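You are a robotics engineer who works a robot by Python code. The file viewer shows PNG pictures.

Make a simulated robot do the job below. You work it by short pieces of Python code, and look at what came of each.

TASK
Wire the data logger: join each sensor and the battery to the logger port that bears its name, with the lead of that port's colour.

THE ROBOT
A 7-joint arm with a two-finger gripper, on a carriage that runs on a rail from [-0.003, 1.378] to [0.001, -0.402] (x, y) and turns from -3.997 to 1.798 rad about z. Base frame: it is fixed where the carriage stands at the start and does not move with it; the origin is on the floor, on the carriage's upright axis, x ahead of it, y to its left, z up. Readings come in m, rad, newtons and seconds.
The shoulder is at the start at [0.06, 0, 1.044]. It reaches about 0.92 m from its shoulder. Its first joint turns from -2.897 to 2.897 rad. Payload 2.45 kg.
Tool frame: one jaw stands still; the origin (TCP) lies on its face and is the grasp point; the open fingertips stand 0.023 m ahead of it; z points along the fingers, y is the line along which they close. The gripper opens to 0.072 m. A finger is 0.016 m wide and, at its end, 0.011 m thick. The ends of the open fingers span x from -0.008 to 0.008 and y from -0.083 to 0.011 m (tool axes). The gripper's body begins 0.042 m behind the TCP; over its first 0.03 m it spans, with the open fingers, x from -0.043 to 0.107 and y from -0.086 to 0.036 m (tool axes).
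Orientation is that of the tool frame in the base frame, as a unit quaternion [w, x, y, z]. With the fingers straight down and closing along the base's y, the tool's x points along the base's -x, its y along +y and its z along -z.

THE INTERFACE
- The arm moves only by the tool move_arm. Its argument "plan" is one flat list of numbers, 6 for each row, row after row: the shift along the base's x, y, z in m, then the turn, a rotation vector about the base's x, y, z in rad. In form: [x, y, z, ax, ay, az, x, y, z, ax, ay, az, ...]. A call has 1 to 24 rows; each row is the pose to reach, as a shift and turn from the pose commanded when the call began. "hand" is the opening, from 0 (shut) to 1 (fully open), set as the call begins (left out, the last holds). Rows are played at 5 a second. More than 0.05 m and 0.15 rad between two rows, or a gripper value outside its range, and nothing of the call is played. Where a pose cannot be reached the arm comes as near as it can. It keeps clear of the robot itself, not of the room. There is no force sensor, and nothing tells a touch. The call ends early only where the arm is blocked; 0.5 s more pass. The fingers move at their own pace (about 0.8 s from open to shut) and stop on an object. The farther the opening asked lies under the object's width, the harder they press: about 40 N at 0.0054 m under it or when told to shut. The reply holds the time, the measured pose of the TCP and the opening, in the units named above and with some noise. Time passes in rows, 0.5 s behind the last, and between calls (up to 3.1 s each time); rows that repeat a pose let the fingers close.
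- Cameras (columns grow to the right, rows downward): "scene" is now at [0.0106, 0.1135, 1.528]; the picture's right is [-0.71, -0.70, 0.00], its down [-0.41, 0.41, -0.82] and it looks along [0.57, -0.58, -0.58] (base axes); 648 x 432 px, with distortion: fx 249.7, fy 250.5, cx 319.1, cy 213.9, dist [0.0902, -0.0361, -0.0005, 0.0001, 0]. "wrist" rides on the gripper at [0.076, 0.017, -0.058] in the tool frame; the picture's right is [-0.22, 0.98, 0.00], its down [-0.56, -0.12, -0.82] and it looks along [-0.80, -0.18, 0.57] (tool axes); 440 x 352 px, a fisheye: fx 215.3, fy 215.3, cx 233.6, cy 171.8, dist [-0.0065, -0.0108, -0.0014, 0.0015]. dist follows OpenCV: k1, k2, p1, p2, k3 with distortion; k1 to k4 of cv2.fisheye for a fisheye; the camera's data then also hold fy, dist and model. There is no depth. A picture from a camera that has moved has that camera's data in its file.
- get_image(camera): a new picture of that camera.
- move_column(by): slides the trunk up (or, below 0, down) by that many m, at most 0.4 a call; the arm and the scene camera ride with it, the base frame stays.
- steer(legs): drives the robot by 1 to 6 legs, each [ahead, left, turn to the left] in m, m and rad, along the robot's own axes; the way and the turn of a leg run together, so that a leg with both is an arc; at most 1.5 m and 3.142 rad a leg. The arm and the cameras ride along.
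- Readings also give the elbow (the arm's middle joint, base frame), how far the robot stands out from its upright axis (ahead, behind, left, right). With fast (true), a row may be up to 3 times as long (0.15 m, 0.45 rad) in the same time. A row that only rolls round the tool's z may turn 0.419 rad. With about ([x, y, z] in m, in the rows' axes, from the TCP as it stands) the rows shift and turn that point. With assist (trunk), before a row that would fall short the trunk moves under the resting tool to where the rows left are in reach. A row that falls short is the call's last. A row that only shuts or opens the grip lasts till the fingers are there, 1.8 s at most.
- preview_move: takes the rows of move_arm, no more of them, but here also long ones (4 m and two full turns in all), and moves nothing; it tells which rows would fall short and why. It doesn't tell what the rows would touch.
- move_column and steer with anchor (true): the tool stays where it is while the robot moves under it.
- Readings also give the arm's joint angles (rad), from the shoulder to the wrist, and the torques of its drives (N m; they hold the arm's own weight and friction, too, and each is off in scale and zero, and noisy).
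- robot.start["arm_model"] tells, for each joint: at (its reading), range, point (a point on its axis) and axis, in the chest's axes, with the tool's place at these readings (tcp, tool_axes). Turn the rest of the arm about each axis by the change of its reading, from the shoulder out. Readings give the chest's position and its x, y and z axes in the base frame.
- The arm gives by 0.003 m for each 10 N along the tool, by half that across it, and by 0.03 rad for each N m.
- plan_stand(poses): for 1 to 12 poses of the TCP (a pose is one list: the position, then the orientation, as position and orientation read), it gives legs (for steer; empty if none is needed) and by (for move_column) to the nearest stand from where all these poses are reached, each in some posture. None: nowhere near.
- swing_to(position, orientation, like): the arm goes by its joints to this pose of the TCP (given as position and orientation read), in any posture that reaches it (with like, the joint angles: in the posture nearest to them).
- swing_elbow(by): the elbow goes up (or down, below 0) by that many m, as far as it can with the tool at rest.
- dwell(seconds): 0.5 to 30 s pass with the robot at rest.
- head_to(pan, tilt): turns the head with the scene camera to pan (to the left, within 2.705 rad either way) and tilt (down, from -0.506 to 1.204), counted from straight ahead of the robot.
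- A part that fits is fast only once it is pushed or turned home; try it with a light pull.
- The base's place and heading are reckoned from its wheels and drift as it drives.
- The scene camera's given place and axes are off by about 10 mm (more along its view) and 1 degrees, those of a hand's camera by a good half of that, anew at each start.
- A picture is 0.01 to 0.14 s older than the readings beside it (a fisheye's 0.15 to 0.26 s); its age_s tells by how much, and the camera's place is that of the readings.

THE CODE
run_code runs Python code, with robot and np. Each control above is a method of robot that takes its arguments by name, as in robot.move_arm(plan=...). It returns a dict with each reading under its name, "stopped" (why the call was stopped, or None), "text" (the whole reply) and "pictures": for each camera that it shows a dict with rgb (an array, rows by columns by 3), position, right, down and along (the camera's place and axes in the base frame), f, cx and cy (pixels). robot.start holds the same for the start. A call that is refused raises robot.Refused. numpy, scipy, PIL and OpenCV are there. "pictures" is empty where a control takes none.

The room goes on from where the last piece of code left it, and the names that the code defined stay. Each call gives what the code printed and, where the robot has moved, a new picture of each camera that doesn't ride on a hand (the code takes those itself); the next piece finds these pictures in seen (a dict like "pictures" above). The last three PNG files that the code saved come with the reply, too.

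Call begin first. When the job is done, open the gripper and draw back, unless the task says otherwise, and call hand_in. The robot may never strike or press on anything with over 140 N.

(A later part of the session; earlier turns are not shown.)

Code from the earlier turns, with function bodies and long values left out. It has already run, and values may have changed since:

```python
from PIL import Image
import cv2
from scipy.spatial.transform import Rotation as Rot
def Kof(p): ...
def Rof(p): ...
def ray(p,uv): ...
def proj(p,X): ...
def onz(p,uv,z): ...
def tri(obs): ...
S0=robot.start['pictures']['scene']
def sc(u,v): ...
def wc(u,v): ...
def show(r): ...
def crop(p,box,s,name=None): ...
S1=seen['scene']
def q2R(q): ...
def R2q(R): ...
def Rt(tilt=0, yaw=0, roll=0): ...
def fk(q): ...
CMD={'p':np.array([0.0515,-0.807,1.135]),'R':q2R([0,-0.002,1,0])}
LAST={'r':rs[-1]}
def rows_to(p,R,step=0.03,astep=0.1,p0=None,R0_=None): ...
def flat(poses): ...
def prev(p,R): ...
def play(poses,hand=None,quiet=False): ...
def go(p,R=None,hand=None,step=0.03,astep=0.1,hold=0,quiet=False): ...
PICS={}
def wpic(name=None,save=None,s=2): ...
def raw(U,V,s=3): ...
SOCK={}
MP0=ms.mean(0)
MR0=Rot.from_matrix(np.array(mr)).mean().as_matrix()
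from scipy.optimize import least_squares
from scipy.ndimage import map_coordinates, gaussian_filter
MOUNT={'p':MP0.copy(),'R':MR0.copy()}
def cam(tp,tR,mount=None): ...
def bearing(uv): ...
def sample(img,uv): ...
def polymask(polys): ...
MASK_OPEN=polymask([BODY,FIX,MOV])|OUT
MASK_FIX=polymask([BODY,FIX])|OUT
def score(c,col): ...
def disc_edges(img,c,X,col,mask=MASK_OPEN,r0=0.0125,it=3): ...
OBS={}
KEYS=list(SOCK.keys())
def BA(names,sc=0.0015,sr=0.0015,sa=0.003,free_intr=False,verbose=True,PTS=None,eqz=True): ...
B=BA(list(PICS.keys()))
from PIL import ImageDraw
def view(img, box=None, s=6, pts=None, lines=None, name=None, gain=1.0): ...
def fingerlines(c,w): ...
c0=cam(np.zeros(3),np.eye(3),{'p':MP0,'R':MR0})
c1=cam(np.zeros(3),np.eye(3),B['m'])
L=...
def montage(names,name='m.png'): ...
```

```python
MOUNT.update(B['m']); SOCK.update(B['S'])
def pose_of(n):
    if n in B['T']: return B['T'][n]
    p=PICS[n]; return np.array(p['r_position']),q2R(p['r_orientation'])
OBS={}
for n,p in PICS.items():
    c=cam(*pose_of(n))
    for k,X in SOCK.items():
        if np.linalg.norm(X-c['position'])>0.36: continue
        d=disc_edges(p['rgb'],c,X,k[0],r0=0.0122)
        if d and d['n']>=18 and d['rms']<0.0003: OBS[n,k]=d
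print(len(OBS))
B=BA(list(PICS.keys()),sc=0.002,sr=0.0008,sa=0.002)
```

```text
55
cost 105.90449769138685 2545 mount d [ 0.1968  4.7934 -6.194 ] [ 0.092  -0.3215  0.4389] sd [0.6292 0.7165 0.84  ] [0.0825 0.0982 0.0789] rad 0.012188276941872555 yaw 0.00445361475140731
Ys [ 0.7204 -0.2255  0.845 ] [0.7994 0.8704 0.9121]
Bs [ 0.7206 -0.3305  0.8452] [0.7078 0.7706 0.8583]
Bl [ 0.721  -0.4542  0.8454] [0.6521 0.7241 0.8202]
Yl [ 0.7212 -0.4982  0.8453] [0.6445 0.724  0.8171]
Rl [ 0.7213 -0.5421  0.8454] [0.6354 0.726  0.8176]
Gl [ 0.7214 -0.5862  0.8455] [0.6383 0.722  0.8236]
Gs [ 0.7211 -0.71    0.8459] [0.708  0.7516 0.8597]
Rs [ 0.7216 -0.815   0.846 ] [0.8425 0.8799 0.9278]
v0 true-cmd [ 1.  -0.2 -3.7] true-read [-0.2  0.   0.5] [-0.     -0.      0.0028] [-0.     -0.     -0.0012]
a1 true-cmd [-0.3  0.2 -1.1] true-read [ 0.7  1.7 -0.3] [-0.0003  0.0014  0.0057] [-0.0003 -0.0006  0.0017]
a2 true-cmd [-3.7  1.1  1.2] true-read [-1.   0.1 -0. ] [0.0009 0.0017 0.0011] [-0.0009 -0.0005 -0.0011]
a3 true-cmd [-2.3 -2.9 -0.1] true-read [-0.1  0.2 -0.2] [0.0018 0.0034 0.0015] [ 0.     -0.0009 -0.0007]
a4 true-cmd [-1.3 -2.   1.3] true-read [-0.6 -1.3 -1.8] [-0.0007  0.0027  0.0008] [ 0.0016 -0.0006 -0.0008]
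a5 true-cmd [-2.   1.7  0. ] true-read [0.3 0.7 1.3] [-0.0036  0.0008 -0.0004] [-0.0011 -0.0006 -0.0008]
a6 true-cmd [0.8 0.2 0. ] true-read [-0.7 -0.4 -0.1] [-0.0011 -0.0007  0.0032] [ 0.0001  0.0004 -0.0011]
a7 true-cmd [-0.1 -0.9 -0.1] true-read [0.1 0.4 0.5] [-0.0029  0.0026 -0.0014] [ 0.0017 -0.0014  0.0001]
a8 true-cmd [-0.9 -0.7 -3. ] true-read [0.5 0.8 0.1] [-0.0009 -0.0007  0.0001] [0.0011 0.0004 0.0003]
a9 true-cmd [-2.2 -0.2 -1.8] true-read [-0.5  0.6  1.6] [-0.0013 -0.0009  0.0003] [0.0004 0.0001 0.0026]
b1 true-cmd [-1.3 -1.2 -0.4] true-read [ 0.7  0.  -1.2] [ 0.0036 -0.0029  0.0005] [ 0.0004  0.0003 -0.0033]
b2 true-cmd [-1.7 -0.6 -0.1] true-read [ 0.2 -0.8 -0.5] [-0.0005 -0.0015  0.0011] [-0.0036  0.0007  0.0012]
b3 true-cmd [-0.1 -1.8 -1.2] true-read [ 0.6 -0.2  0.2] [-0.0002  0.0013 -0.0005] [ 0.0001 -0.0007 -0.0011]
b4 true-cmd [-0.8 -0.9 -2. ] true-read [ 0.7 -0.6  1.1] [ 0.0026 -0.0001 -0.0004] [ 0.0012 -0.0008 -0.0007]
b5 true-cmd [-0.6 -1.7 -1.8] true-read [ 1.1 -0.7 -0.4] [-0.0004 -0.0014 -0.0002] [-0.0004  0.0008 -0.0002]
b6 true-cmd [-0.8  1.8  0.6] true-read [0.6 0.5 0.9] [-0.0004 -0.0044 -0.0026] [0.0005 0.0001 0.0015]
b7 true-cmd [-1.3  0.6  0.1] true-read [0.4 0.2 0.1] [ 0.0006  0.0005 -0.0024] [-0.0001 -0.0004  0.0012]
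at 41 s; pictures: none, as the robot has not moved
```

```python
MOUNT.update(B['m']); SOCK.update(B['S'])
from scipy.spatial import ConvexHull
def pscore(c,col):
    r,g,b=c[...,0],c[...,1],c[...,2]
    return {'R':r-1.4*g,'G':g-0.75*r,'B':b-0.8*r,'Y':g-1.6*b}[col]
_sg=np.array([[a,b,c] for a in(-1,1) for b in(-1,1) for c in(-1,1)],float)
_oc=np.array([[np.cos(a)*np.cos(e),np.sin(a)*np.cos(e),np.sin(e)] for a in np.linspace(0,np.pi/2,5) for e in np.linspace(0,np.pi/2,5)])
def boxpts(dim,rc=0.0015):
    h=np.array(dim)/2-rc
    return (_sg[:,None,:]*(h[None,None,:]+rc*_oc[None])).reshape(-1,3)
def tangent(c,X):
    v=X-c['position']; v/=np.linalg.norm(v); a=np.cross(v,c['down']); a/=np.linalg.norm(a); return np.array([a,np.cross(v,a),v])
def hull2(c,Tn,P):
    q=(P-c['position'])@Tn.T; q=q[:,:2]/q[:,2:]*215
    h=ConvexHull(q); return q[h.vertices],h.equations
def t2uv(c,Tn,q):
    return np.atleast_2d(proj(c,c['position']+np.c_[q/215,np.ones(len(q))]@Tn))
def sil_edges(img,c,X,R,dim,col,mask,w=4.0,thr=14):
    Tn=tangent(c,X); v,eq=hull2(c,Tn,X+boxpts(dim)@R.T)
    v=np.vstack([v,v[:1]]); s=np.r_[0,np.cumsum(np.linalg.norm(np.diff(v,axis=0),axis=1))]
    ss=np.arange(0,s[-1],1.5); f=lambda t:np.stack([np.interp(t%s[-1],s,v[:,0]),np.interp(t%s[-1],s,v[:,1])],1)
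    q=f(ss); t=f(ss+1)-f(ss-1); t/=np.linalg.norm(t,axis=1)[:,None]; nn=np.stack([t[:,1],-t[:,0]],1)
    tt=np.arange(-w,w+.01,0.2); out=[]
    for a,n_ in zip(q,nn):
        uv=t2uv(c,Tn,a+np.outer(tt,n_))
        if uv.min()<1 or uv[:,0].max()>438 or uv[:,1].max()>350: continue
        if mask[np.round(uv[:,1]).astype(int),np.round(uv[:,0]).astype(int)].any(): continue
        sc_=pscore(sample(img,uv),col); g=-np.gradient(gaussian_filter(sc_,2,mode='nearest')); i=np.argmax(g)
        a0,a1=max(0,i-11),min(len(tt)-1,i+11); hi,lo=sc_[a0],sc_[a1]
        if hi-lo<thr or lo>0.45*hi+5: continue
        m=(hi+lo)/2; idx=[j for j in range(a0,a1) if sc_[j]>=m>sc_[j+1]]
        if not idx: continue
        j=idx[0]; out.append(a+n_*(tt[j]+0.2*(sc_[j]-m)/(sc_[j]-sc_[j+1])))
    if len(out)<8: return None
    out=np.array(out); return Tn,out,t2uv(c,Tn,out)
def sil_res(c,Tn,q,X,R,dim,rc=0.0015):
    v,eq=hull2(c,Tn,X+boxpts(dim,rc)@R.T); return (q@eq[:,:2].T+eq[:,2]).max(1)
def Rp(yaw,pitch=0,roll=0): return Rot.from_euler('ZYX',[yaw,pitch,roll]).as_matrix()
cv0=cam(*pose_of('v0'))
init={'Y1':((187,915),(200,1002)),'Y2':((364,880),(381,968)),'B1':((453,737),(412,802)),'B2':((627,788),(598,866)),'G1':((450,633),(466,676)),'R1':((701,594),(719,638)),'R2':((838,578),(858,613))}
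PLUG={}
for k,(a,b) in init.items():
    A=onz(cv0,raw(*a),0.803);Bk=onz(cv0,raw(*b),0.803); d=A-Bk; d/=np.linalg.norm(d); PLUG[k]=np.r_[Bk+d*0.014,np.arctan2(d[1],d[0])]
c=cam(*pose_of('a1'));A=onz(c,raw(795,655),0.803);Bk=onz(c,raw(873,752),0.803); d=A-Bk; d/=np.linalg.norm(d); PLUG['G2']=np.r_[Bk+d*0.014,np.arctan2(d[1],d[0])]
print(tri([(cam(*pose_of('a1')),raw(873,752)),(cam(*pose_of('a2')),raw(424,932)),(cam(*pose_of('a7')),raw(997,665))]))
for k,v in PLUG.items(): print(k,v)
DIM=np.array([0.028,0.014,0.014])
def plug_lines(c,X,R,dim=None,pin=0.014):
    dim=DIM if dim is None else dim
    P=X+(_sg*dim/2)@R.T; L=[]
    for i in range(8):
        for j in range(i+1,8):
            if np.abs(_sg[i]-_sg[j]).sum()==2: L.append(proj(c,P[[i,j]]))
    L.append(proj(c,[X+R[:,0]*dim[0]/2,X+R[:,0]*(dim[0]/2+pin)]))
    L.append(proj(c,[X-R[:,0]*dim[0]/2,X-R[:,0]*(dim[0]/2+0.012)]))
    return L
for n in ['a2','b3']:
    c=cam(*pose_of(n)); view(PICS[n]['rgb'],None,3,lines=[(l,'cyan') for k,v in PLUG.items() if (v[:3]-c['position'])@c['along']>0.03 for l in plug_lines(c,v[:3],Rp(v[3]))],name=n+'.png')
```

```text
(array([ 0.6499, -0.5541,  0.8069]), [0.0012, 0.0003, 0.001])
Y1 [ 0.4838 -0.3455  0.803   0.2526]
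Y2 [ 0.5015 -0.426   0.803   0.1468]
B1 [ 0.5767 -0.4511  0.803  -0.5369]
B2 [ 0.533  -0.5243  0.803  -0.5207]
G1 [ 0.6514 -0.4698  0.803   0.2108]
R1 [ 0.6508 -0.6084  0.803  -0.0635]
R2 [ 0.6492 -0.6964  0.803  -0.1224]
G2 [ 0.6673 -0.5545  0.803   0.1432]
at 41 s; pictures: a2.png, b3.png
```

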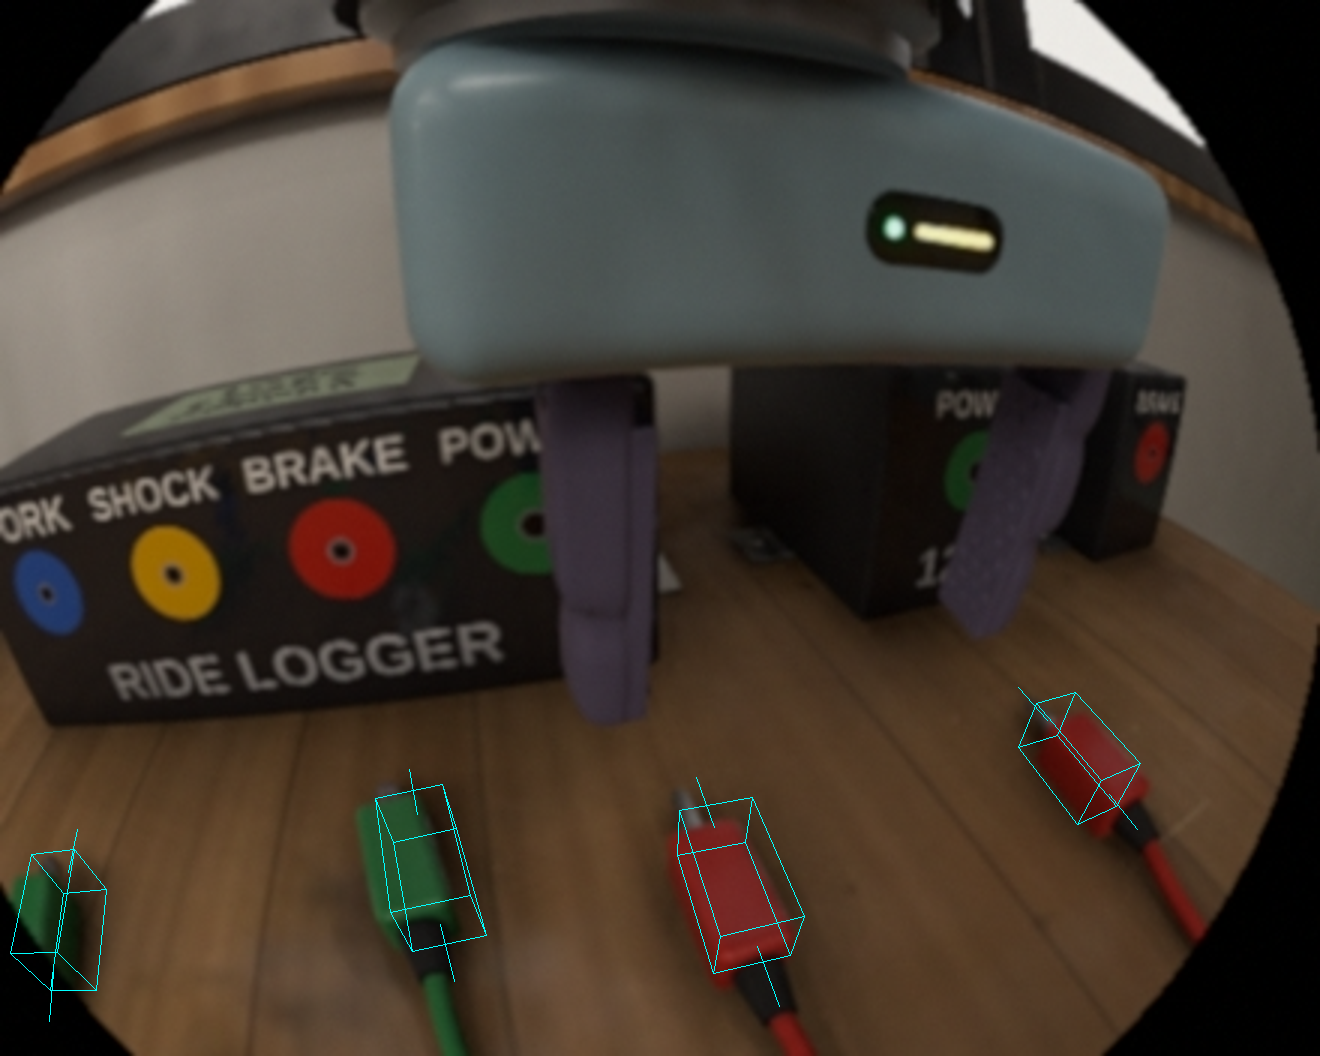

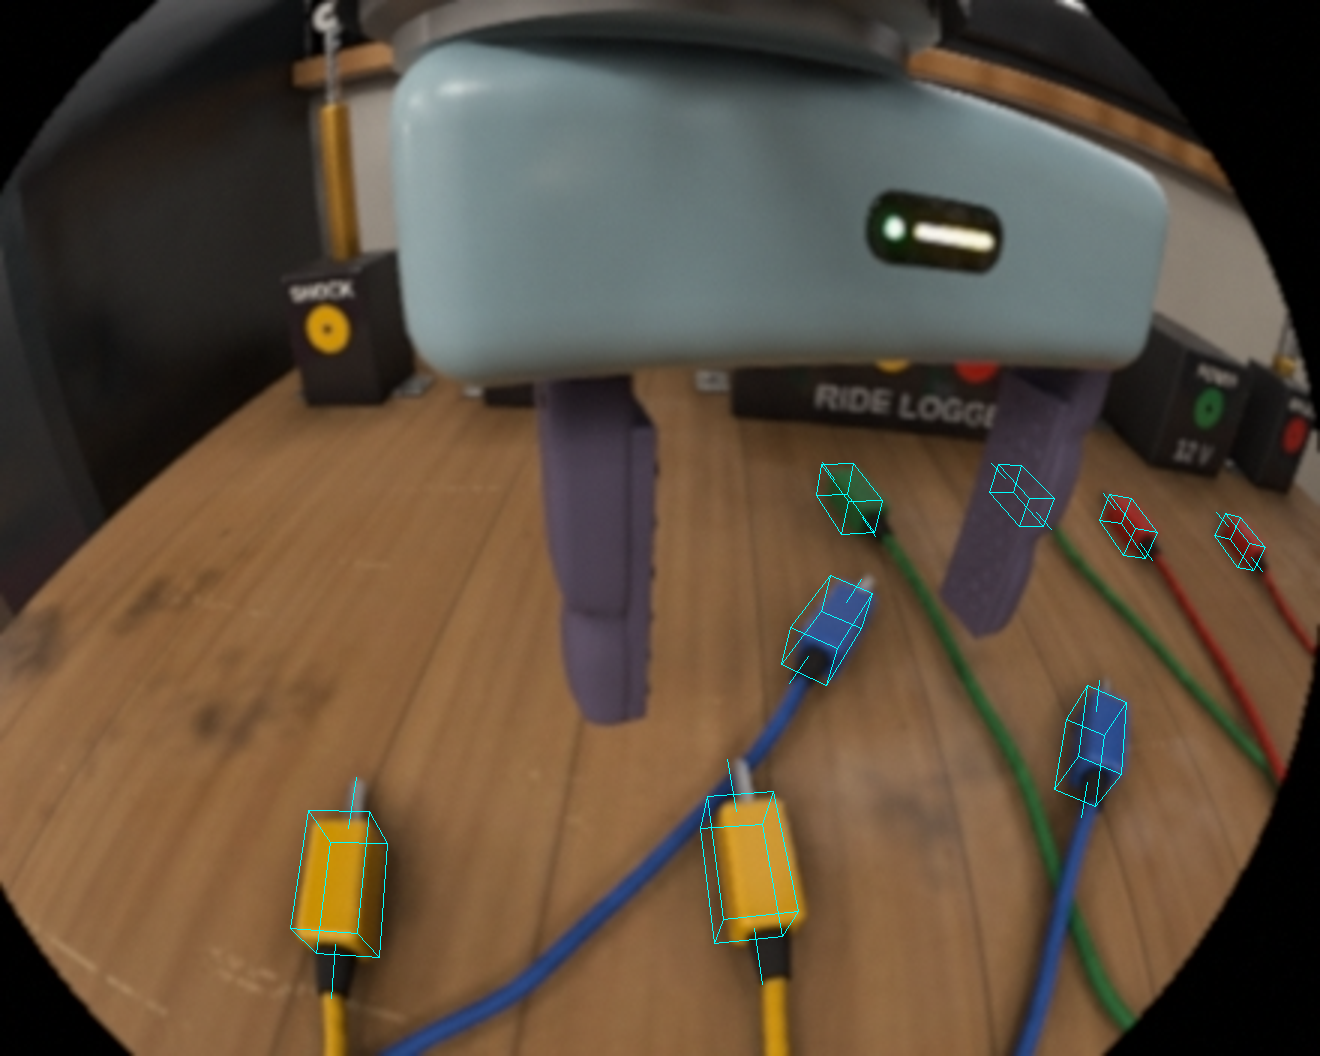

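```python
def fit_plug(col,x0,views,dim=None,free_dim=False,ws=(8,6,4,3.5),prior=None,verbose=False):
    # x0: x,y,z,yaw,pitch,roll ; views: (img,cam,mask)
    dim=DIM.copy() if dim is None else np.array(dim); x=np.r_[x0,dim]
    for w in ws:
        E=[]
        for img,c,mask in views:
            e=sil_edges(img,c,x[:3],Rp(*x[3:6]),x[6:],col,mask,w)
            if e: E.append((c,e[0],e[1]))
        def res(y):
            d=y[6:] if free_dim else dim
            o=[sil_res(c,Tn,q,y[:3],Rp(*y[3:6]),d)/0.4 for c,Tn,q in E]
            o.append((y[6:]-dim)/0.003); o.append(y[4:6]/0.1)
            if prior: o.append(prior(y))
            return np.concatenate(o)
        o=least_squares(res,x,loss='cauchy',f_scale=1.5 if w<5 else 5,x_scale=[.001]*3+[.03]*3+[.001]*3,max_nfev=30); x=o.x
    sd=np.sqrt(np.diag(np.linalg.inv(o.jac.T@o.jac+1e-9*np.eye(9))))
    return x,sd,len(E),np.median(np.abs(o.fun))*0.4,len(o.fun)
def views_for(X,names,maxd=0.2):
    V=[]
    for n in names:
        c=cam(*pose_of(n)); 
        if np.linalg.norm(X-c['position'])<maxd:
            uv=proj(c,X)
            if 10<uv[0]<430 and 10<uv[1]<342 and not MASK_OPEN[int(uv[1]),int(uv[0])]: V.append((PICS[n]['rgb'],c,MASK_OPEN))
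    return V
FIT={}
for k,v in PLUG.items():
    x0=np.r_[v[:2]-[0.003,0],0.806,v[3],0,0]
    V=views_for(x0[:3],PICS.keys(),0.26 if k[0] in 'YB' else 0.18)
    x,sd,n,med,m=fit_plug(k[0],x0,V,dim=[0.026,0.013,0.013],free_dim=True); FIT[k]=x
    print(k,x,'sd',np.round(sd*1000,1),n,round(med,2),m)
for n in ['a2','b3']:
    c=cam(*pose_of(n)); view(PICS[n]['rgb'],None,3,lines=[(l,'cyan') for k,v in FIT.items() if (v[:3]-c['position'])@c['along']>0.03 for l in plug_lines(c,v[:3],Rp(*v[3:6]),v[6:])],name=n+'.png')
```

```text
Y1 [ 0.4814 -0.3483  0.8063  0.1119 -0.2797  0.1451  0.0253  0.0109  0.0202] sd [ 4.6  6.8 13.5 11.9 20.5 61.8  2.8  1.2  4.2] 1 0.27 88
Y2 [ 0.4935 -0.4252  0.8209  0.1199  0.1752 -0.0142  0.0266  0.0117  0.0049] sd [ 5.9  2.  11.7 19.  69.5 42.5  2.8  1.3  0.9] 1 0.17 88
B1 [ 0.573  -0.4509  0.8064 -0.549  -0.0163 -0.0039  0.0269  0.0126  0.0128] sd [ 0.1  0.   0.1  4.7 11.3 10.1  0.2  0.1  0.3] 3 0.17 209
B2 [ 0.5306 -0.5231  0.806  -0.5114  0.0023 -0.0187  0.0271  0.0126  0.0136] sd [ 0.1  0.1  0.2  7.1 14.  17.9  0.2  0.1  0.3] 3 0.31 204
G1 [ 0.6428 -0.4699  0.8077  0.2673  0.0048  0.048   0.0269  0.012   0.0125] sd [0.  0.  0.  3.  5.4 8.  0.1 0.1 0.1] 5 0.29 410
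R1 [ 0.6454 -0.6045  0.8071  0.0219  0.0015  0.0013  0.0269  0.0123  0.0123] sd [0.1 0.  0.  2.9 4.9 8.  0.1 0.1 0.1] 6 0.16 419
R2 [ 0.6416 -0.6905  0.8074 -0.1028 -0.0049 -0.0315  0.0254  0.0125  0.0122] sd [0.1 0.  0.  3.2 5.5 7.6 0.1 0.1 0.1] 5 0.22 401
G2 [ 0.6636 -0.5511  0.8074  0.1939  0.0126  0.0024  0.027   0.0123  0.0125] sd [0.1 0.  0.1 3.3 7.5 7.5 0.1 0.1 0.1] 4 0.15 295
at 41 s; pictures: a2.png, b3.png
```

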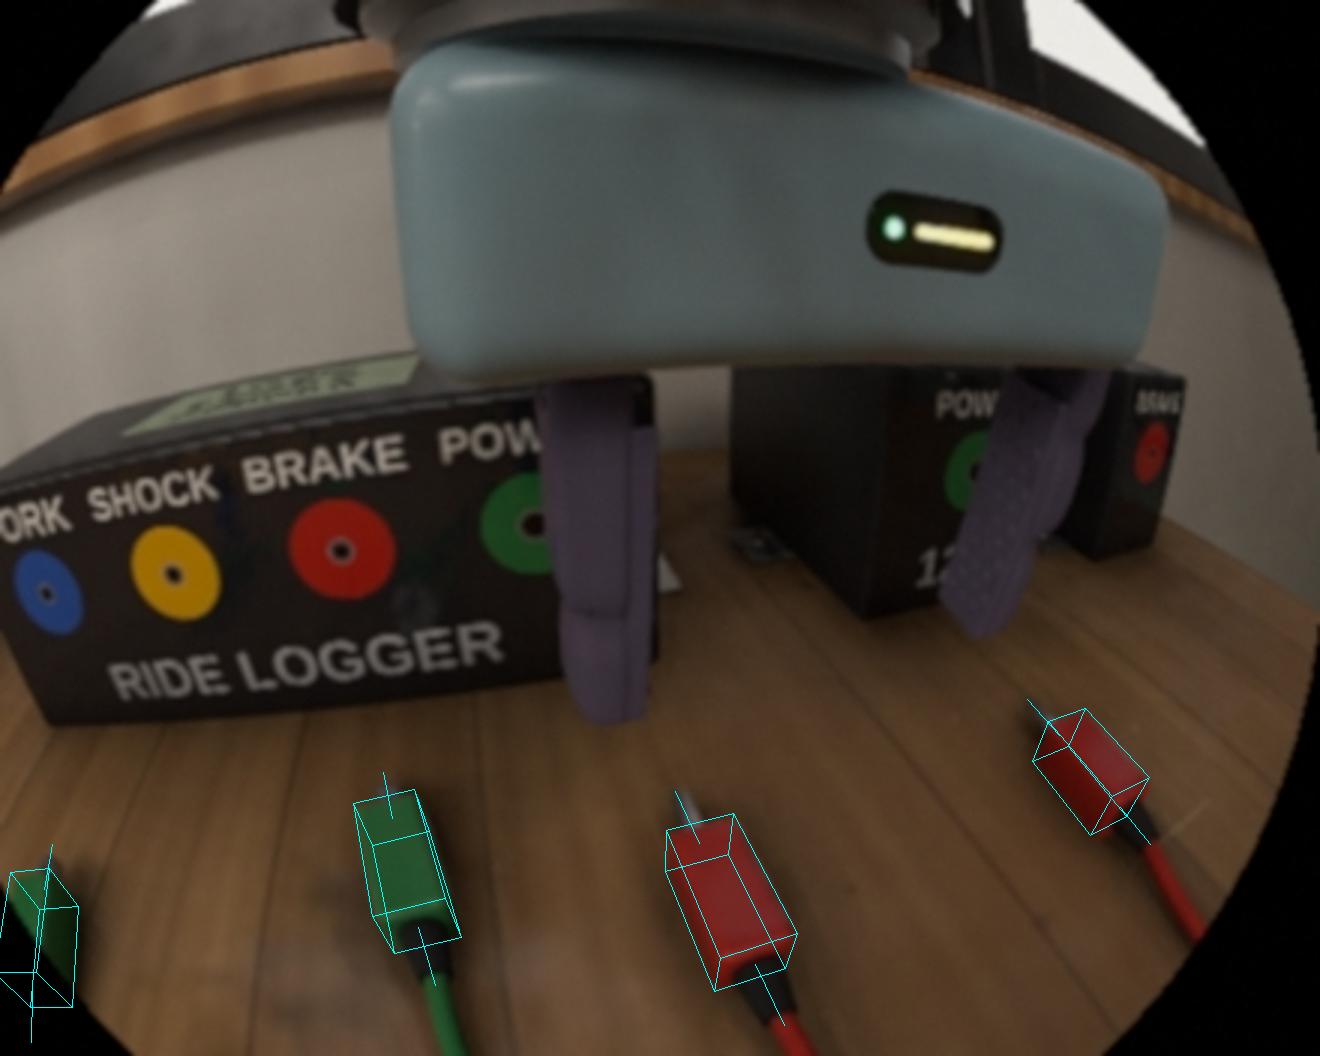

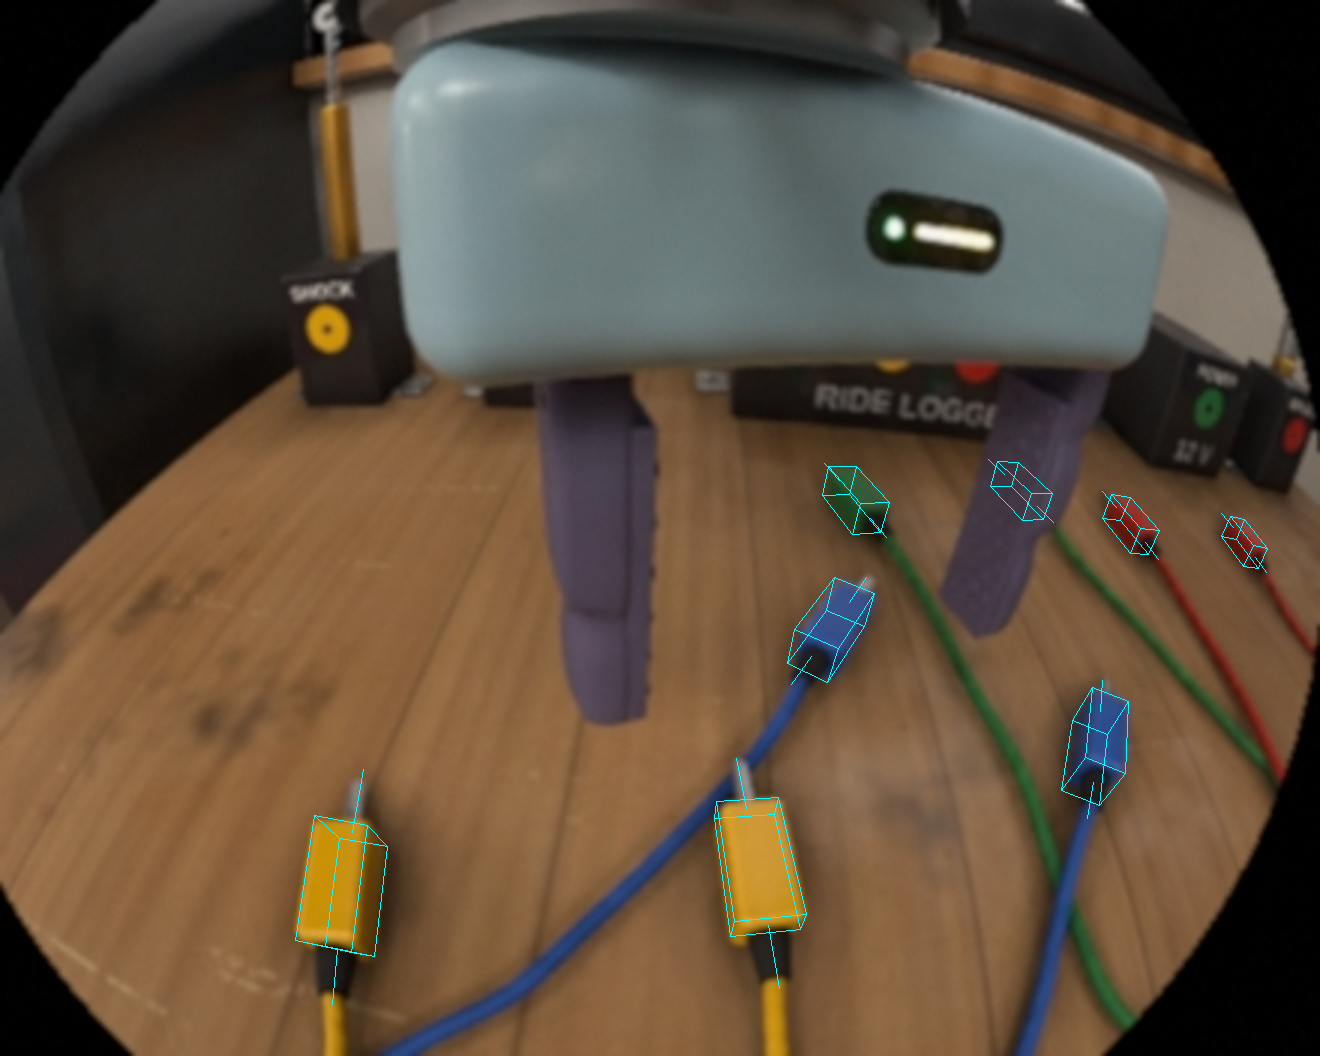

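```python
def vert(obs):
    A=np.zeros((2,2));b=np.zeros(2)
    for p,uv in obs:
        o,d=ray(p,uv);d=d[:2]/np.linalg.norm(d[:2]);M=np.eye(2)-np.outer(d,d);A+=M;b+=M@o[:2]
    return np.linalg.solve(A,b)
print('pillar near right',vert([(S0,(158,2)),(S0,(208,180)),(S1,(171,2)),(S1,(222,140))]))
C=lambda n:cam(*pose_of(n))
print('blue mast',vert([(C('v0'),raw(196,360)),(C('b1'),raw(385*2,200*2)),(C('b2'),raw((778-660)*2,90*2)),(C('b5'),raw(12*2,200*2))]))
print('yel mast',vert([(C('v0'),raw(72,440)),(C('a8'),raw(70,350)),(C('a9'),raw(384,380)),(C('b3'),raw(338,180))]))
print('red mast',vert([(C('a1'),raw(1198,295)),(C('a5'),raw((1294-660)*2,200*2)),(C('v0'),raw(938,380))]))
DIM=np.array([0.027,0.0125,0.0125]); ZT=0.8007
TILT=20
for k,X in SOCK.items():
    P_=X+[-0.0135-0.007,0.006,0.0193]; print(k,P_,prev(P_,Rt(TILT)))
for k,v in FIT.items():
    P_=np.r_[v[:2]+[-0.007,0.008],0.8263]; print(k,P_,prev(P_,Rt(TILT,np.degrees(v[3]))))
```

```text
pillar near right [ 0.6259 -0.1031]
blue mast [ 0.7549 -0.3313]
yel mast [ 0.7537 -0.224 ]
red mast [ 0.7515 -0.8128]
Ys [ 0.6999 -0.2195  0.8643] every row is in reach
Bs [ 0.7001 -0.3245  0.8645] every row is in reach
Bl [ 0.7005 -0.4482  0.8647] every row is in reach
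Yl [ 0.7007 -0.4922  0.8646] every row is in reach
Rl [ 0.7008 -0.5361  0.8647] every row is in reach
Gl [ 0.7009 -0.5802  0.8648] every row is in reach
Gs [ 0.7006 -0.704   0.8652] every row is in reach
Rs [ 0.7011 -0.809   0.8653] every row is in reach
Y1 [ 0.4744 -0.3403  0.8263] every row is in reach
Y2 [ 0.4865 -0.4172  0.8263] every row is in reach
B1 [ 0.566  -0.4429  0.8263] every row is in reach
B2 [ 0.5236 -0.5151  0.8263] every row is in reach
G1 [ 0.6358 -0.4619  0.8263] every row is in reach
R1 [ 0.6384 -0.5965  0.8263] every row is in reach
R2 [ 0.6346 -0.6825  0.8263] every row is in reach
G2 [ 0.6566 -0.5431  0.8263] every row is in reach
at 41 s; pictures: scene
```

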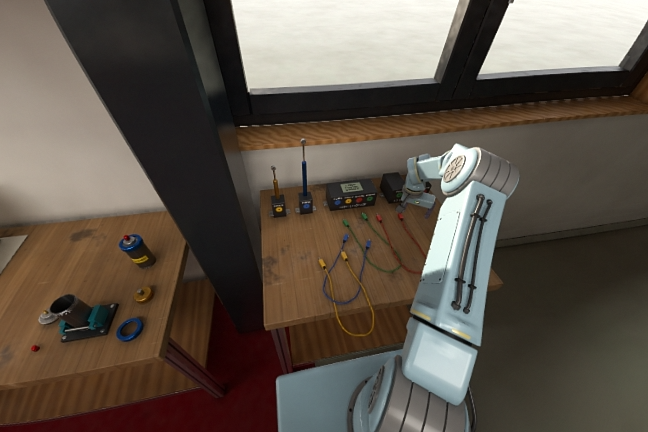

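```python
ZT=0.8007; ZP=0.8070; RAD=0.0122
CT=cam(np.zeros(3),np.eye(3))
def boxmask(c,X,R,dim,dil=1):
    g=np.linspace(-.5,.5,7); P=np.array([[a,b,cc] for a in g for b in g for cc in g if max(abs(a),abs(b),abs(cc))==.5])*dim
    P=X+P@R.T
    if ((P-c['position'])@c['along']).min()<0.005: return np.zeros((352,440),bool)
    uv=proj(c,P); m=np.zeros((352,440),np.uint8); cv2.fillConvexPoly(m,cv2.convexHull(np.round(uv).astype(np.int32)),1)
    return cv2.dilate(m,np.ones((2*dil+1,2*dil+1),np.uint8))>0 if dil else m>0
def movmask(w):
    return boxmask(CT,np.array([0,-w-0.0055,0.011]),np.eye(3),np.array([0.016,0.012,0.022]),1)|boxmask(CT,np.array([0,-w-0.008,-0.02]),np.eye(3),np.array([0.018,0.017,0.045]),1)
PLUGGED={}   # socket -> True
HELD={'X':None,'R':None}
def gmask(p,c=None,held=True):
    m=MASK_FIX|movmask(p['r_gripper_width'])
    if held and HELD['X'] is not None: m=m|boxmask(CT,HELD['X'],HELD['R'],DIM+[0.004,0.001,0.001],2)
    if c is not None:
        for k in PLUGGED: m=m|boxmask(c,SOCK[k]-[0.0135,0,0],np.eye(3),DIM+0.002,2)|boxmask(c,SOCK[k]-[0.04,0,0],np.eye(3),np.array([0.03,0.008,0.008]),2)
    return m
def localize(p,verbose=True,maxd=0.34):
    rp=np.array(p['r_position']); rR=q2R(p['r_orientation']); x=np.zeros(6)
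    for it in range(2):
        c=cam(rp+x[:3],Rot.from_rotvec(x[3:]).as_matrix()@rR); mask=gmask(p,c); obs=[]
        for k,X in SOCK.items():
            v=X-c['position']
            if np.linalg.norm(v)>maxd or v@c['along']<0.02: continue
            d=disc_edges(p['rgb'],c,X,k[0],mask,RAD,it=2)
            if d and d['n']>=10 and d['rms']<0.0004 and np.linalg.norm(d['X']-X)<0.006: obs.append((k,bearing(d['uv'])))
        def res(x):
            tR=Rot.from_rotvec(x[3:]).as_matrix()@rR; o=rp+x[:3]+tR@MOUNT['p']; R=tR@MOUNT['R']; out=[x[:3]/0.0008,x[3:]/0.0016]
            for k,b in obs:
                d=b@R.T; t=(SOCK[k][0]-o[0])/d[:,0]; P=o+d*t[:,None]
                out.append((np.linalg.norm(P-SOCK[k],axis=1)-RAD)/t*215*np.abs(d[:,0])**0.5/0.6)
            return np.concatenate(out)
        o=least_squares(res,x,loss='soft_l1',f_scale=2,x_scale=0.001); x=o.x
    sd=np.sqrt(np.diag(np.linalg.inv(o.jac.T@o.jac)))
    p['tp']=rp+x[:3]; p['tR']=Rot.from_rotvec(x[3:]).as_matrix()@rR; p['c']=cam(p['tp'],p['tR'])
    if verbose: print('loc',p['tp'],'-read',np.round(x[:3]*1000,1),np.round(x[3:],4),'-cmd',np.round((p['tp']-p['cmd_p'])*1000,1),'sd',np.round(sd[:3]*1000,2),[(k,len(b)) for k,b in obs],'rms',np.round(np.std(o.fun[6:])*0.6,2) if obs else None)
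    return p
def snap(n=3,name=None):
    # average a few frames against grain
    ps=[wpic() for i in range(n)]; p=ps[-1]; p['rgb']=np.mean([q['rgb'].astype(float) for q in ps],0).round().astype(np.uint8)
    if name: PICS[name]=p
    return p
def table_fit(p,col,x0,ws=(8,5,3.5),sz=0.0004):
    m=gmask(p,held=False)
    pr=lambda y:np.r_[(y[2]-ZP)/sz,y[4:6]/0.01]
    return fit_plug(col,x0,[(p['rgb'],p['c'],m)],ws=ws,prior=pr)
def grasp_pose(x,gap=0.0015,h=0.0193,back=0.0):
    yaw=x[3]; R=Rt(TILT,np.degrees(yaw)); Rz=Rp(yaw)
    return np.r_[x[:2],ZP]+Rz@np.array([-0.0193*np.tan(np.radians(TILT))-back,0.00625+gap,h]),R
x=FIT['R2'][:6].copy()
P_,R_=grasp_pose(x,h=0.05,back=0.01)
go(P_,R_,hand=0.35,hold=2)
p=localize(snap(name='h1'))
x,sd,n,med,m=table_fit(p,'R',x); print(x,np.round(sd*1000,1),med,m)
view(p['rgb'],None,3,lines=[(l,'cyan') for l in plug_lines(p['c'],x[:3],Rp(*x[3:6]))]+[(l,'yellow') for l in fingerlines(CT,p['r_gripper_width'])],name='w.png',gain=1.3)
```

```text
pos [0.6238, -0.6798, 0.8567] err mm [-1.6  1.2 -0.3] ang [ 0.004  0.005 -0.   ] w 0.0248 q [0.817, 0.979, 0.497, 1.567, -0.777, 0.475, -0.024]
loc [ 0.6245 -0.6806  0.8571] -read [ 0.7 -0.8  0.4] [-0.0006 -0.0001 -0.0005] -cmd [-0.9  0.4  0.1] sd [0.48 0.24 0.25] [('Yl', 30), ('Rl', 48), ('Gl', 48)] rms 0.11
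[ 0.6416 -0.6907  0.8069 -0.086  -0.0007 -0.0077  0.027   0.0125  0.0125] [ 0.4  0.2  0.3  5.7  8.6 10.4  3.   3.   3. ] 0.07211971453679489 62
at 44 s; pictures: scene, w.png
```

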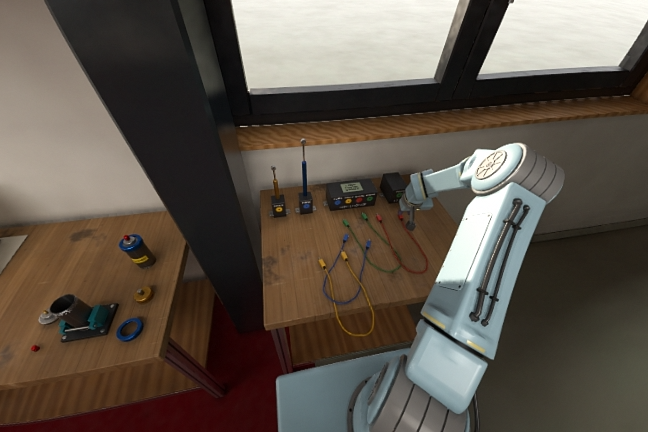

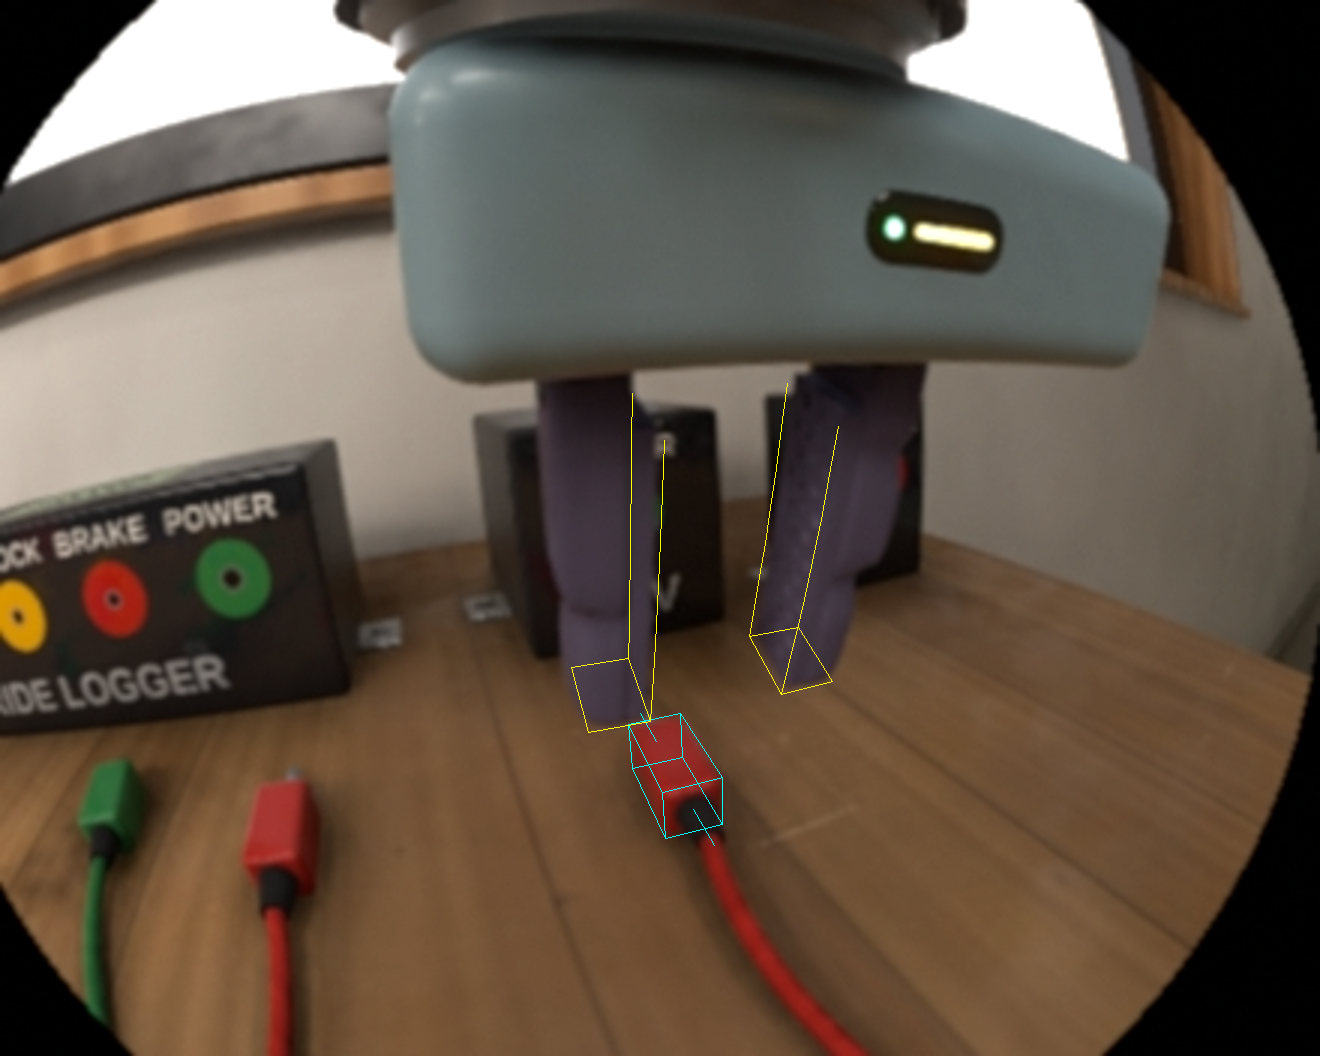

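```python
def overlay(p,extra=(),box=(140,110,340,310),s=6,name='w.png',gain=1.4,fing=False):
    L=list(extra)
    if fing: L+=[(l,'yellow') for l in fingerlines(CT,p['r_gripper_width'])]
    return view(p['rgb'],box,s,lines=L,name=name,gain=gain)
def corr(p,P,R,g=1.0,rot=True):
    # command so that the true pose becomes P,R
    e=P-p['tp']; ea=Rot.from_matrix(R@p['tR'].T).as_rotvec()
    return CMD['p']+g*e,(Rot.from_rotvec(g*ea).as_matrix()@CMD['R'] if rot else CMD['R'])
XP=x[:6].copy()
P_,R_=grasp_pose(XP,h=0.0193+0.004)
go(*corr(p,P_+[0,0,0.012],R_),step=0.01,quiet=True); go(CMD['p']-[0,0,0.012],step=0.005,hold=2)
p=localize(snap(name='h2'))
x,sd,n,med,m=table_fit(p,'R',XP); print(x,np.round(sd*1000,1),med,m)
print('target',P_,'err',(p['tp']-P_)*1000, LAST['r']['joint torques'])
overlay(p,[(l,'cyan') for l in plug_lines(p['c'],XP[:3],Rp(*XP[3:6]))],fing=True)
```

```text
pos [0.6348, -0.6845, 0.8305] err mm [-1.4 -1.7  0.3] ang [-0.002  0.002 -0.001] w 0.0248 q [0.789, 1.042, 0.473, 1.515, -0.789, 0.447, -0.028]
loc [ 0.6357 -0.6834  0.8299] -read [ 0.9  1.1 -0.6] [-0.0004  0.0002 -0.0004] -cmd [-0.5 -0.6 -0.3] sd [0.52 0.26 0.23] [('Rl', 48), ('Gl', 48)] rms 0.12
[ 0.6403 -0.6907  0.8071 -0.0855 -0.0113 -0.0089  0.027   0.0125  0.0125] [ 0.5  0.2  0.3  8.  10.4 12.8  3.   3.   3. ] 0.11308034829502356 52
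target [ 0.6352 -0.6824  0.8303] err [ 0.4095 -1.0275 -0.4168] [0.41, -23.88, 3.85, -6.33, 0.13, -0.43, 0.01]
at 46 s; pictures: scene, w.png
```

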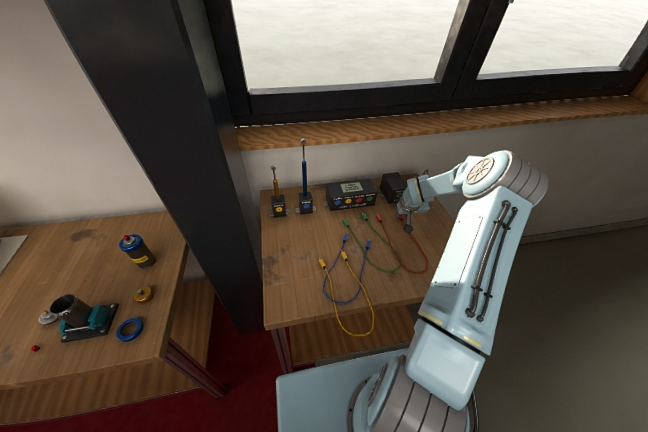

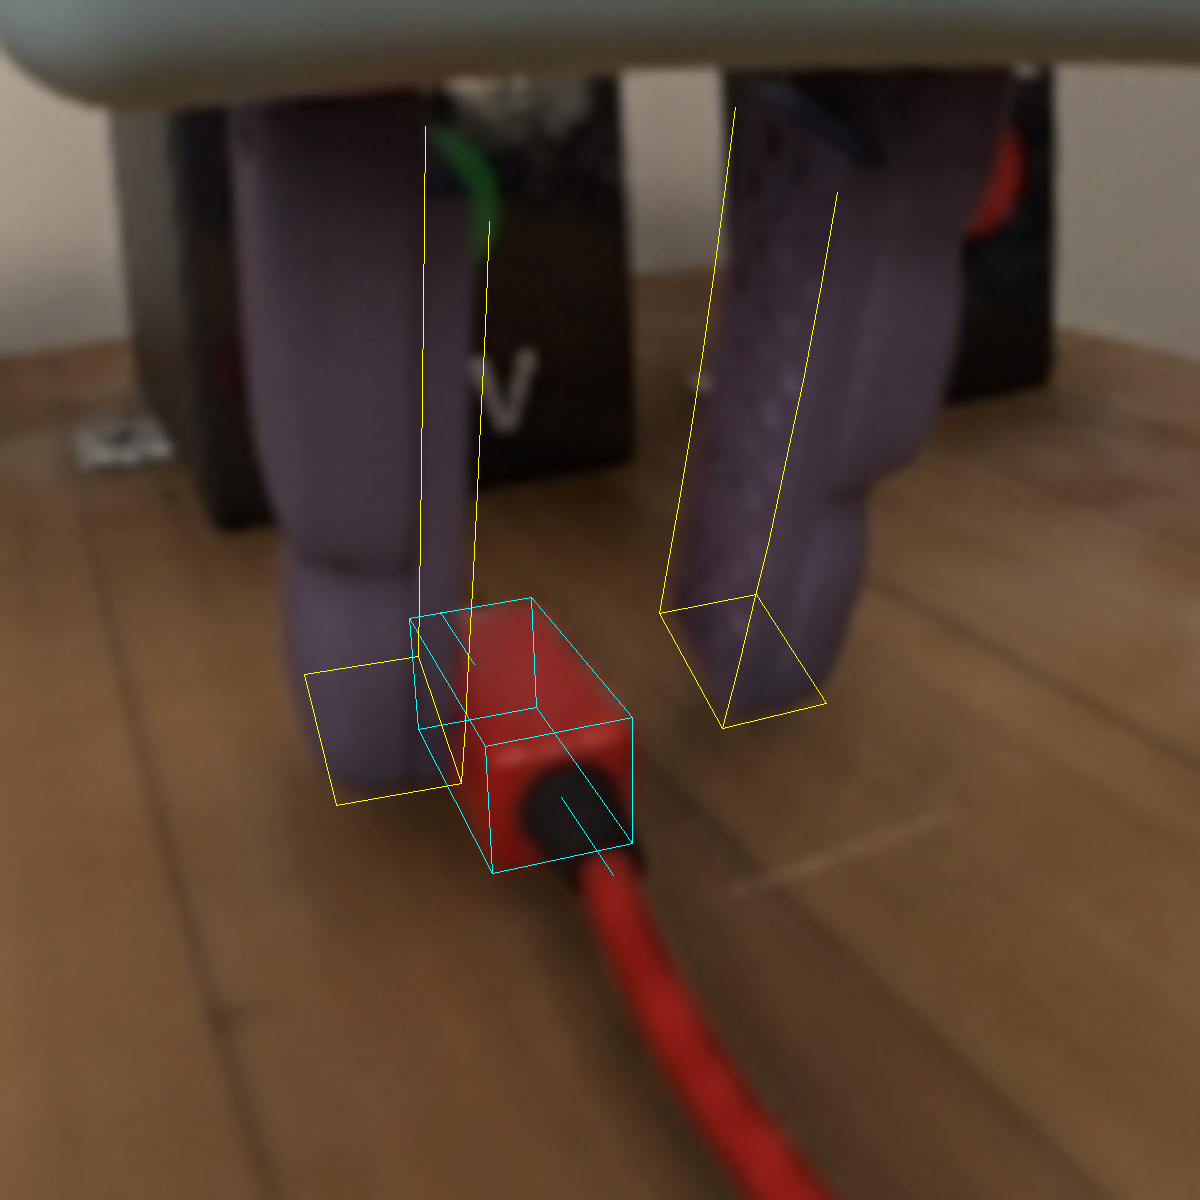

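```python
P_,R_=grasp_pose(XP,gap=0.001)
go(*corr(p,P_,R_),step=0.003,hold=2)
p=localize(snap(name='h3')); print('err',(p['tp']-P_)*1000, LAST['r']['joint torques'])
pre=p
r=play([(CMD['p'],CMD['R'])]*5,hand=0.0); print(r['joint torques'])
p=localize(snap(name='h4'))
x,sd,n,med,m=table_fit(p,'R',XP); print(x,np.round(sd*1000,1),med,m)
Xh=p['tR'].T@(x[:3]-p['tp']); Rh=p['tR'].T@Rp(*x[3:6]); print('in tool',Xh, Rot.from_matrix(Rt(TILT)@Rh).as_euler('ZYX'))
overlay(p,[(l,'cyan') for l in plug_lines(CT,Xh,Rh)])
```

```text
pos [0.6358, -0.6825, 0.8266] err mm [ 0.1 -0.2 -0. ] ang [-0.002 -0.003 -0.   ] w 0.0248 q [0.794, 1.051, 0.476, 1.513, -0.785, 0.443, -0.031]
loc [ 0.6361 -0.6827  0.8264] -read [ 0.3 -0.2 -0.2] [ 0.0001  0.0002 -0.0004] -cmd [ 0.3 -0.4 -0.2] sd [0.49 0.25 0.23] [('Rl', 48), ('Gl', 48)] rms 0.11
err [0.8669 0.1901 0.1146] [0.34, -23.58, 4.08, -6.17, 0.12, -0.37, -0.04]
pos [0.6358, -0.6824, 0.8266] err mm [ 0.1 -0.1 -0. ] ang [-0.002 -0.003 -0.   ] w 0.0114 q [0.794, 1.049, 0.476, 1.513, -0.785, 0.443, -0.031]
[0.23, -23.3, 4.06, -6.48, 0.13, -0.34, -0.02]
loc [ 0.6361 -0.6826  0.8263] -read [ 0.3 -0.2 -0.3] [ 0.0008  0.0002 -0.0001] -cmd [ 0.4 -0.3 -0.3] sd [0.15 0.22 0.17] [('Rl', 48), ('Gl', 48), ('Rs', 29)] rms 0.1
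[ 0.6408 -0.6885  0.8078 -0.0392 -0.0097 -0.0016  0.027   0.0125  0.0125] [ 1.4  0.7  0.8 53.3 18.2 10.1  3.   3.   3. ] 0.10092946434555472 20
in tool [ 0.0016 -0.0055  0.0192] [ 0.0462 -0.0047 -0.0032]
at 48 s; pictures: scene, w.png
```

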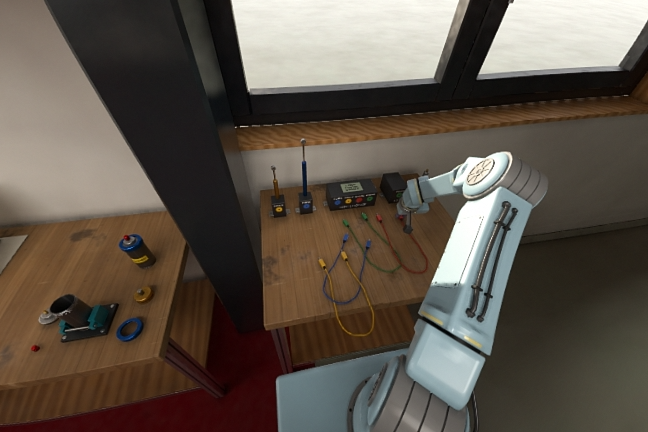

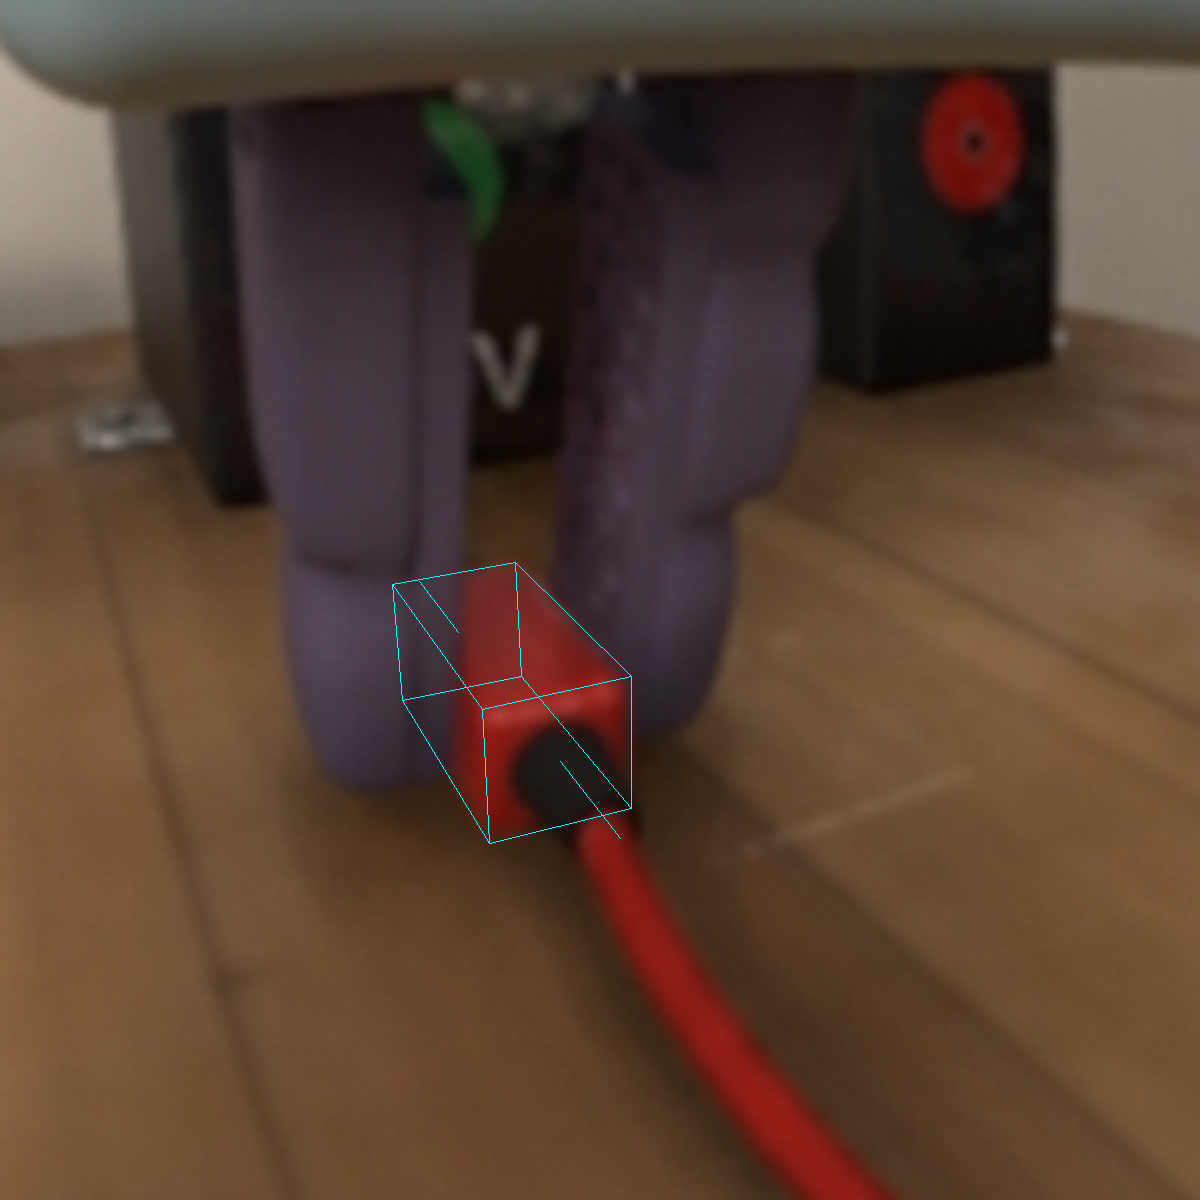

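```python
def polymask_tight(pl,s=6,o=(140,110)):
    m=np.zeros((352*s,440*s),np.uint8); cv2.fillPoly(m,[np.array(pl,np.int32)+np.array(o)*s],255)
    return cv2.resize(m,(440,352),interpolation=cv2.INTER_AREA)[::-1,::-1]>127
FIXT=polymask_tight([(232,100),(425,95),(425,120),(474,205),(465,560),(455,745),(450,775),(350,792),(305,745),(283,560),(245,400)])
RH0=Rt(TILT).T   # plug axes in the tool when level
def hand_fit(p,col,X0,pitch0=0,sz=0.0003,spitch=0.01,ws=(5,3,2.5)):
    # work in a frame that is the level tool (base-like axes), origin at the TCP
    c=cam(np.zeros(3),Rt(TILT)); x0=np.r_[X0,0,pitch0,0]
    pr=lambda y:np.r_[(y[2]-X0[2])/sz,y[3]/0.006,(y[4]-pitch0)/spitch,y[5]/0.01]
    x,sd,n,med,m=fit_plug(col,x0,[(p['rgb'],c,FIXT)],ws=ws,prior=pr)
    print('hand fit mm',np.round(x[:3]*1000,2),'ypr',np.round(x[3:6],3),'sd',np.round(sd[:6]*1000,2),'med',round(med,2),m)
    return x[:6]
def set_held(x): HELD['x']=x.copy(); HELD['X']=RH0@x[:3]; HELD['R']=RH0@Rp(*x[3:6])
def from_table(p,XP):
    X=Rt(TILT)@(p['tR'].T@(np.r_[XP[:2],ZP]-p['tp'])); X[1]=-0.006
    pit=Rot.from_matrix(Rt(TILT)@p['tR'].T@Rp(XP[3])).as_euler('ZYX')[1]
    return X,pit
X0,pit=from_table(p,XP); print(X0,pit)
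xh=hand_fit(p,'R',X0,pit); set_held(xh)
xh2=hand_fit(p,'R',X0,pit,sz=0.01,spitch=0.1)
e=sil_edges(p['rgb'],CT,HELD['X'],HELD['R'],DIM,'R',FIXT,2.5)
I1=view(p['rgb'],(195,190,265,265),9,pts=[(e[2],'yellow')],lines=[(l,'cyan') for l in plug_lines(CT,HELD['X'],HELD['R'])],gain=1.6)
G0=p
go(CMD['p']+[0,0,0.04],step=0.008,hold=2)
p=localize(snap(name='h5'))
xh3=hand_fit(p,'R',xh[:3],xh[4],sz=0.01,spitch=0.1)
I2=view(p['rgb'],(195,190,265,265),9,lines=[(l,'cyan') for l in plug_lines(CT,HELD['X'],HELD['R'])],gain=1.6)
def side(ims,name='m.png'):
    im=Image.new('RGB',(sum(i.width for i in ims),max(i.height for i in ims))); x=0
    for i in ims: im.paste(i,(x,0)); x+=i.width
    im.save(name)
side([I1,I2])
```

```text
[ 0.006  -0.006  -0.0193] 0.004958115234466209
hand fit mm [  5.62  -5.91 -18.93] ypr [ 0.033 -0.019 -0.003] sd [ 0.57  0.2   0.32  9.34 11.16  9.53] med 0.14 53
hand fit mm [  5.37  -5.8  -18.76] ypr [ 0.035 -0.021 -0.002] sd [ 0.58  0.2   0.32  9.   10.99  9.31] med 0.11 53
pos [0.6339, -0.6829, 0.8646] err mm [-1.8 -0.6 -2. ] ang [-0.002 -0.003 -0.   ] w 0.0114 q [0.831, 0.993, 0.541, 1.525, -0.812, 0.522, -0.049]
loc [ 0.6348 -0.6829  0.8656] -read [ 0.9 -0.   1. ] [ 0.0006 -0.0002 -0.0002] -cmd [-0.9 -0.6 -1. ] sd [0.13 0.21 0.17] [('Yl', 28), ('Rl', 48), ('Gl', 48), ('Rs', 48)] rms 0.11
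hand fit mm [  5.44  -5.81 -18.88] ypr [ 0.034 -0.011 -0.001] sd [ 0.57  0.2   0.31  9.78 11.52  9.26] med 0.1 54
at 50 s; pictures: scene, m.png
```

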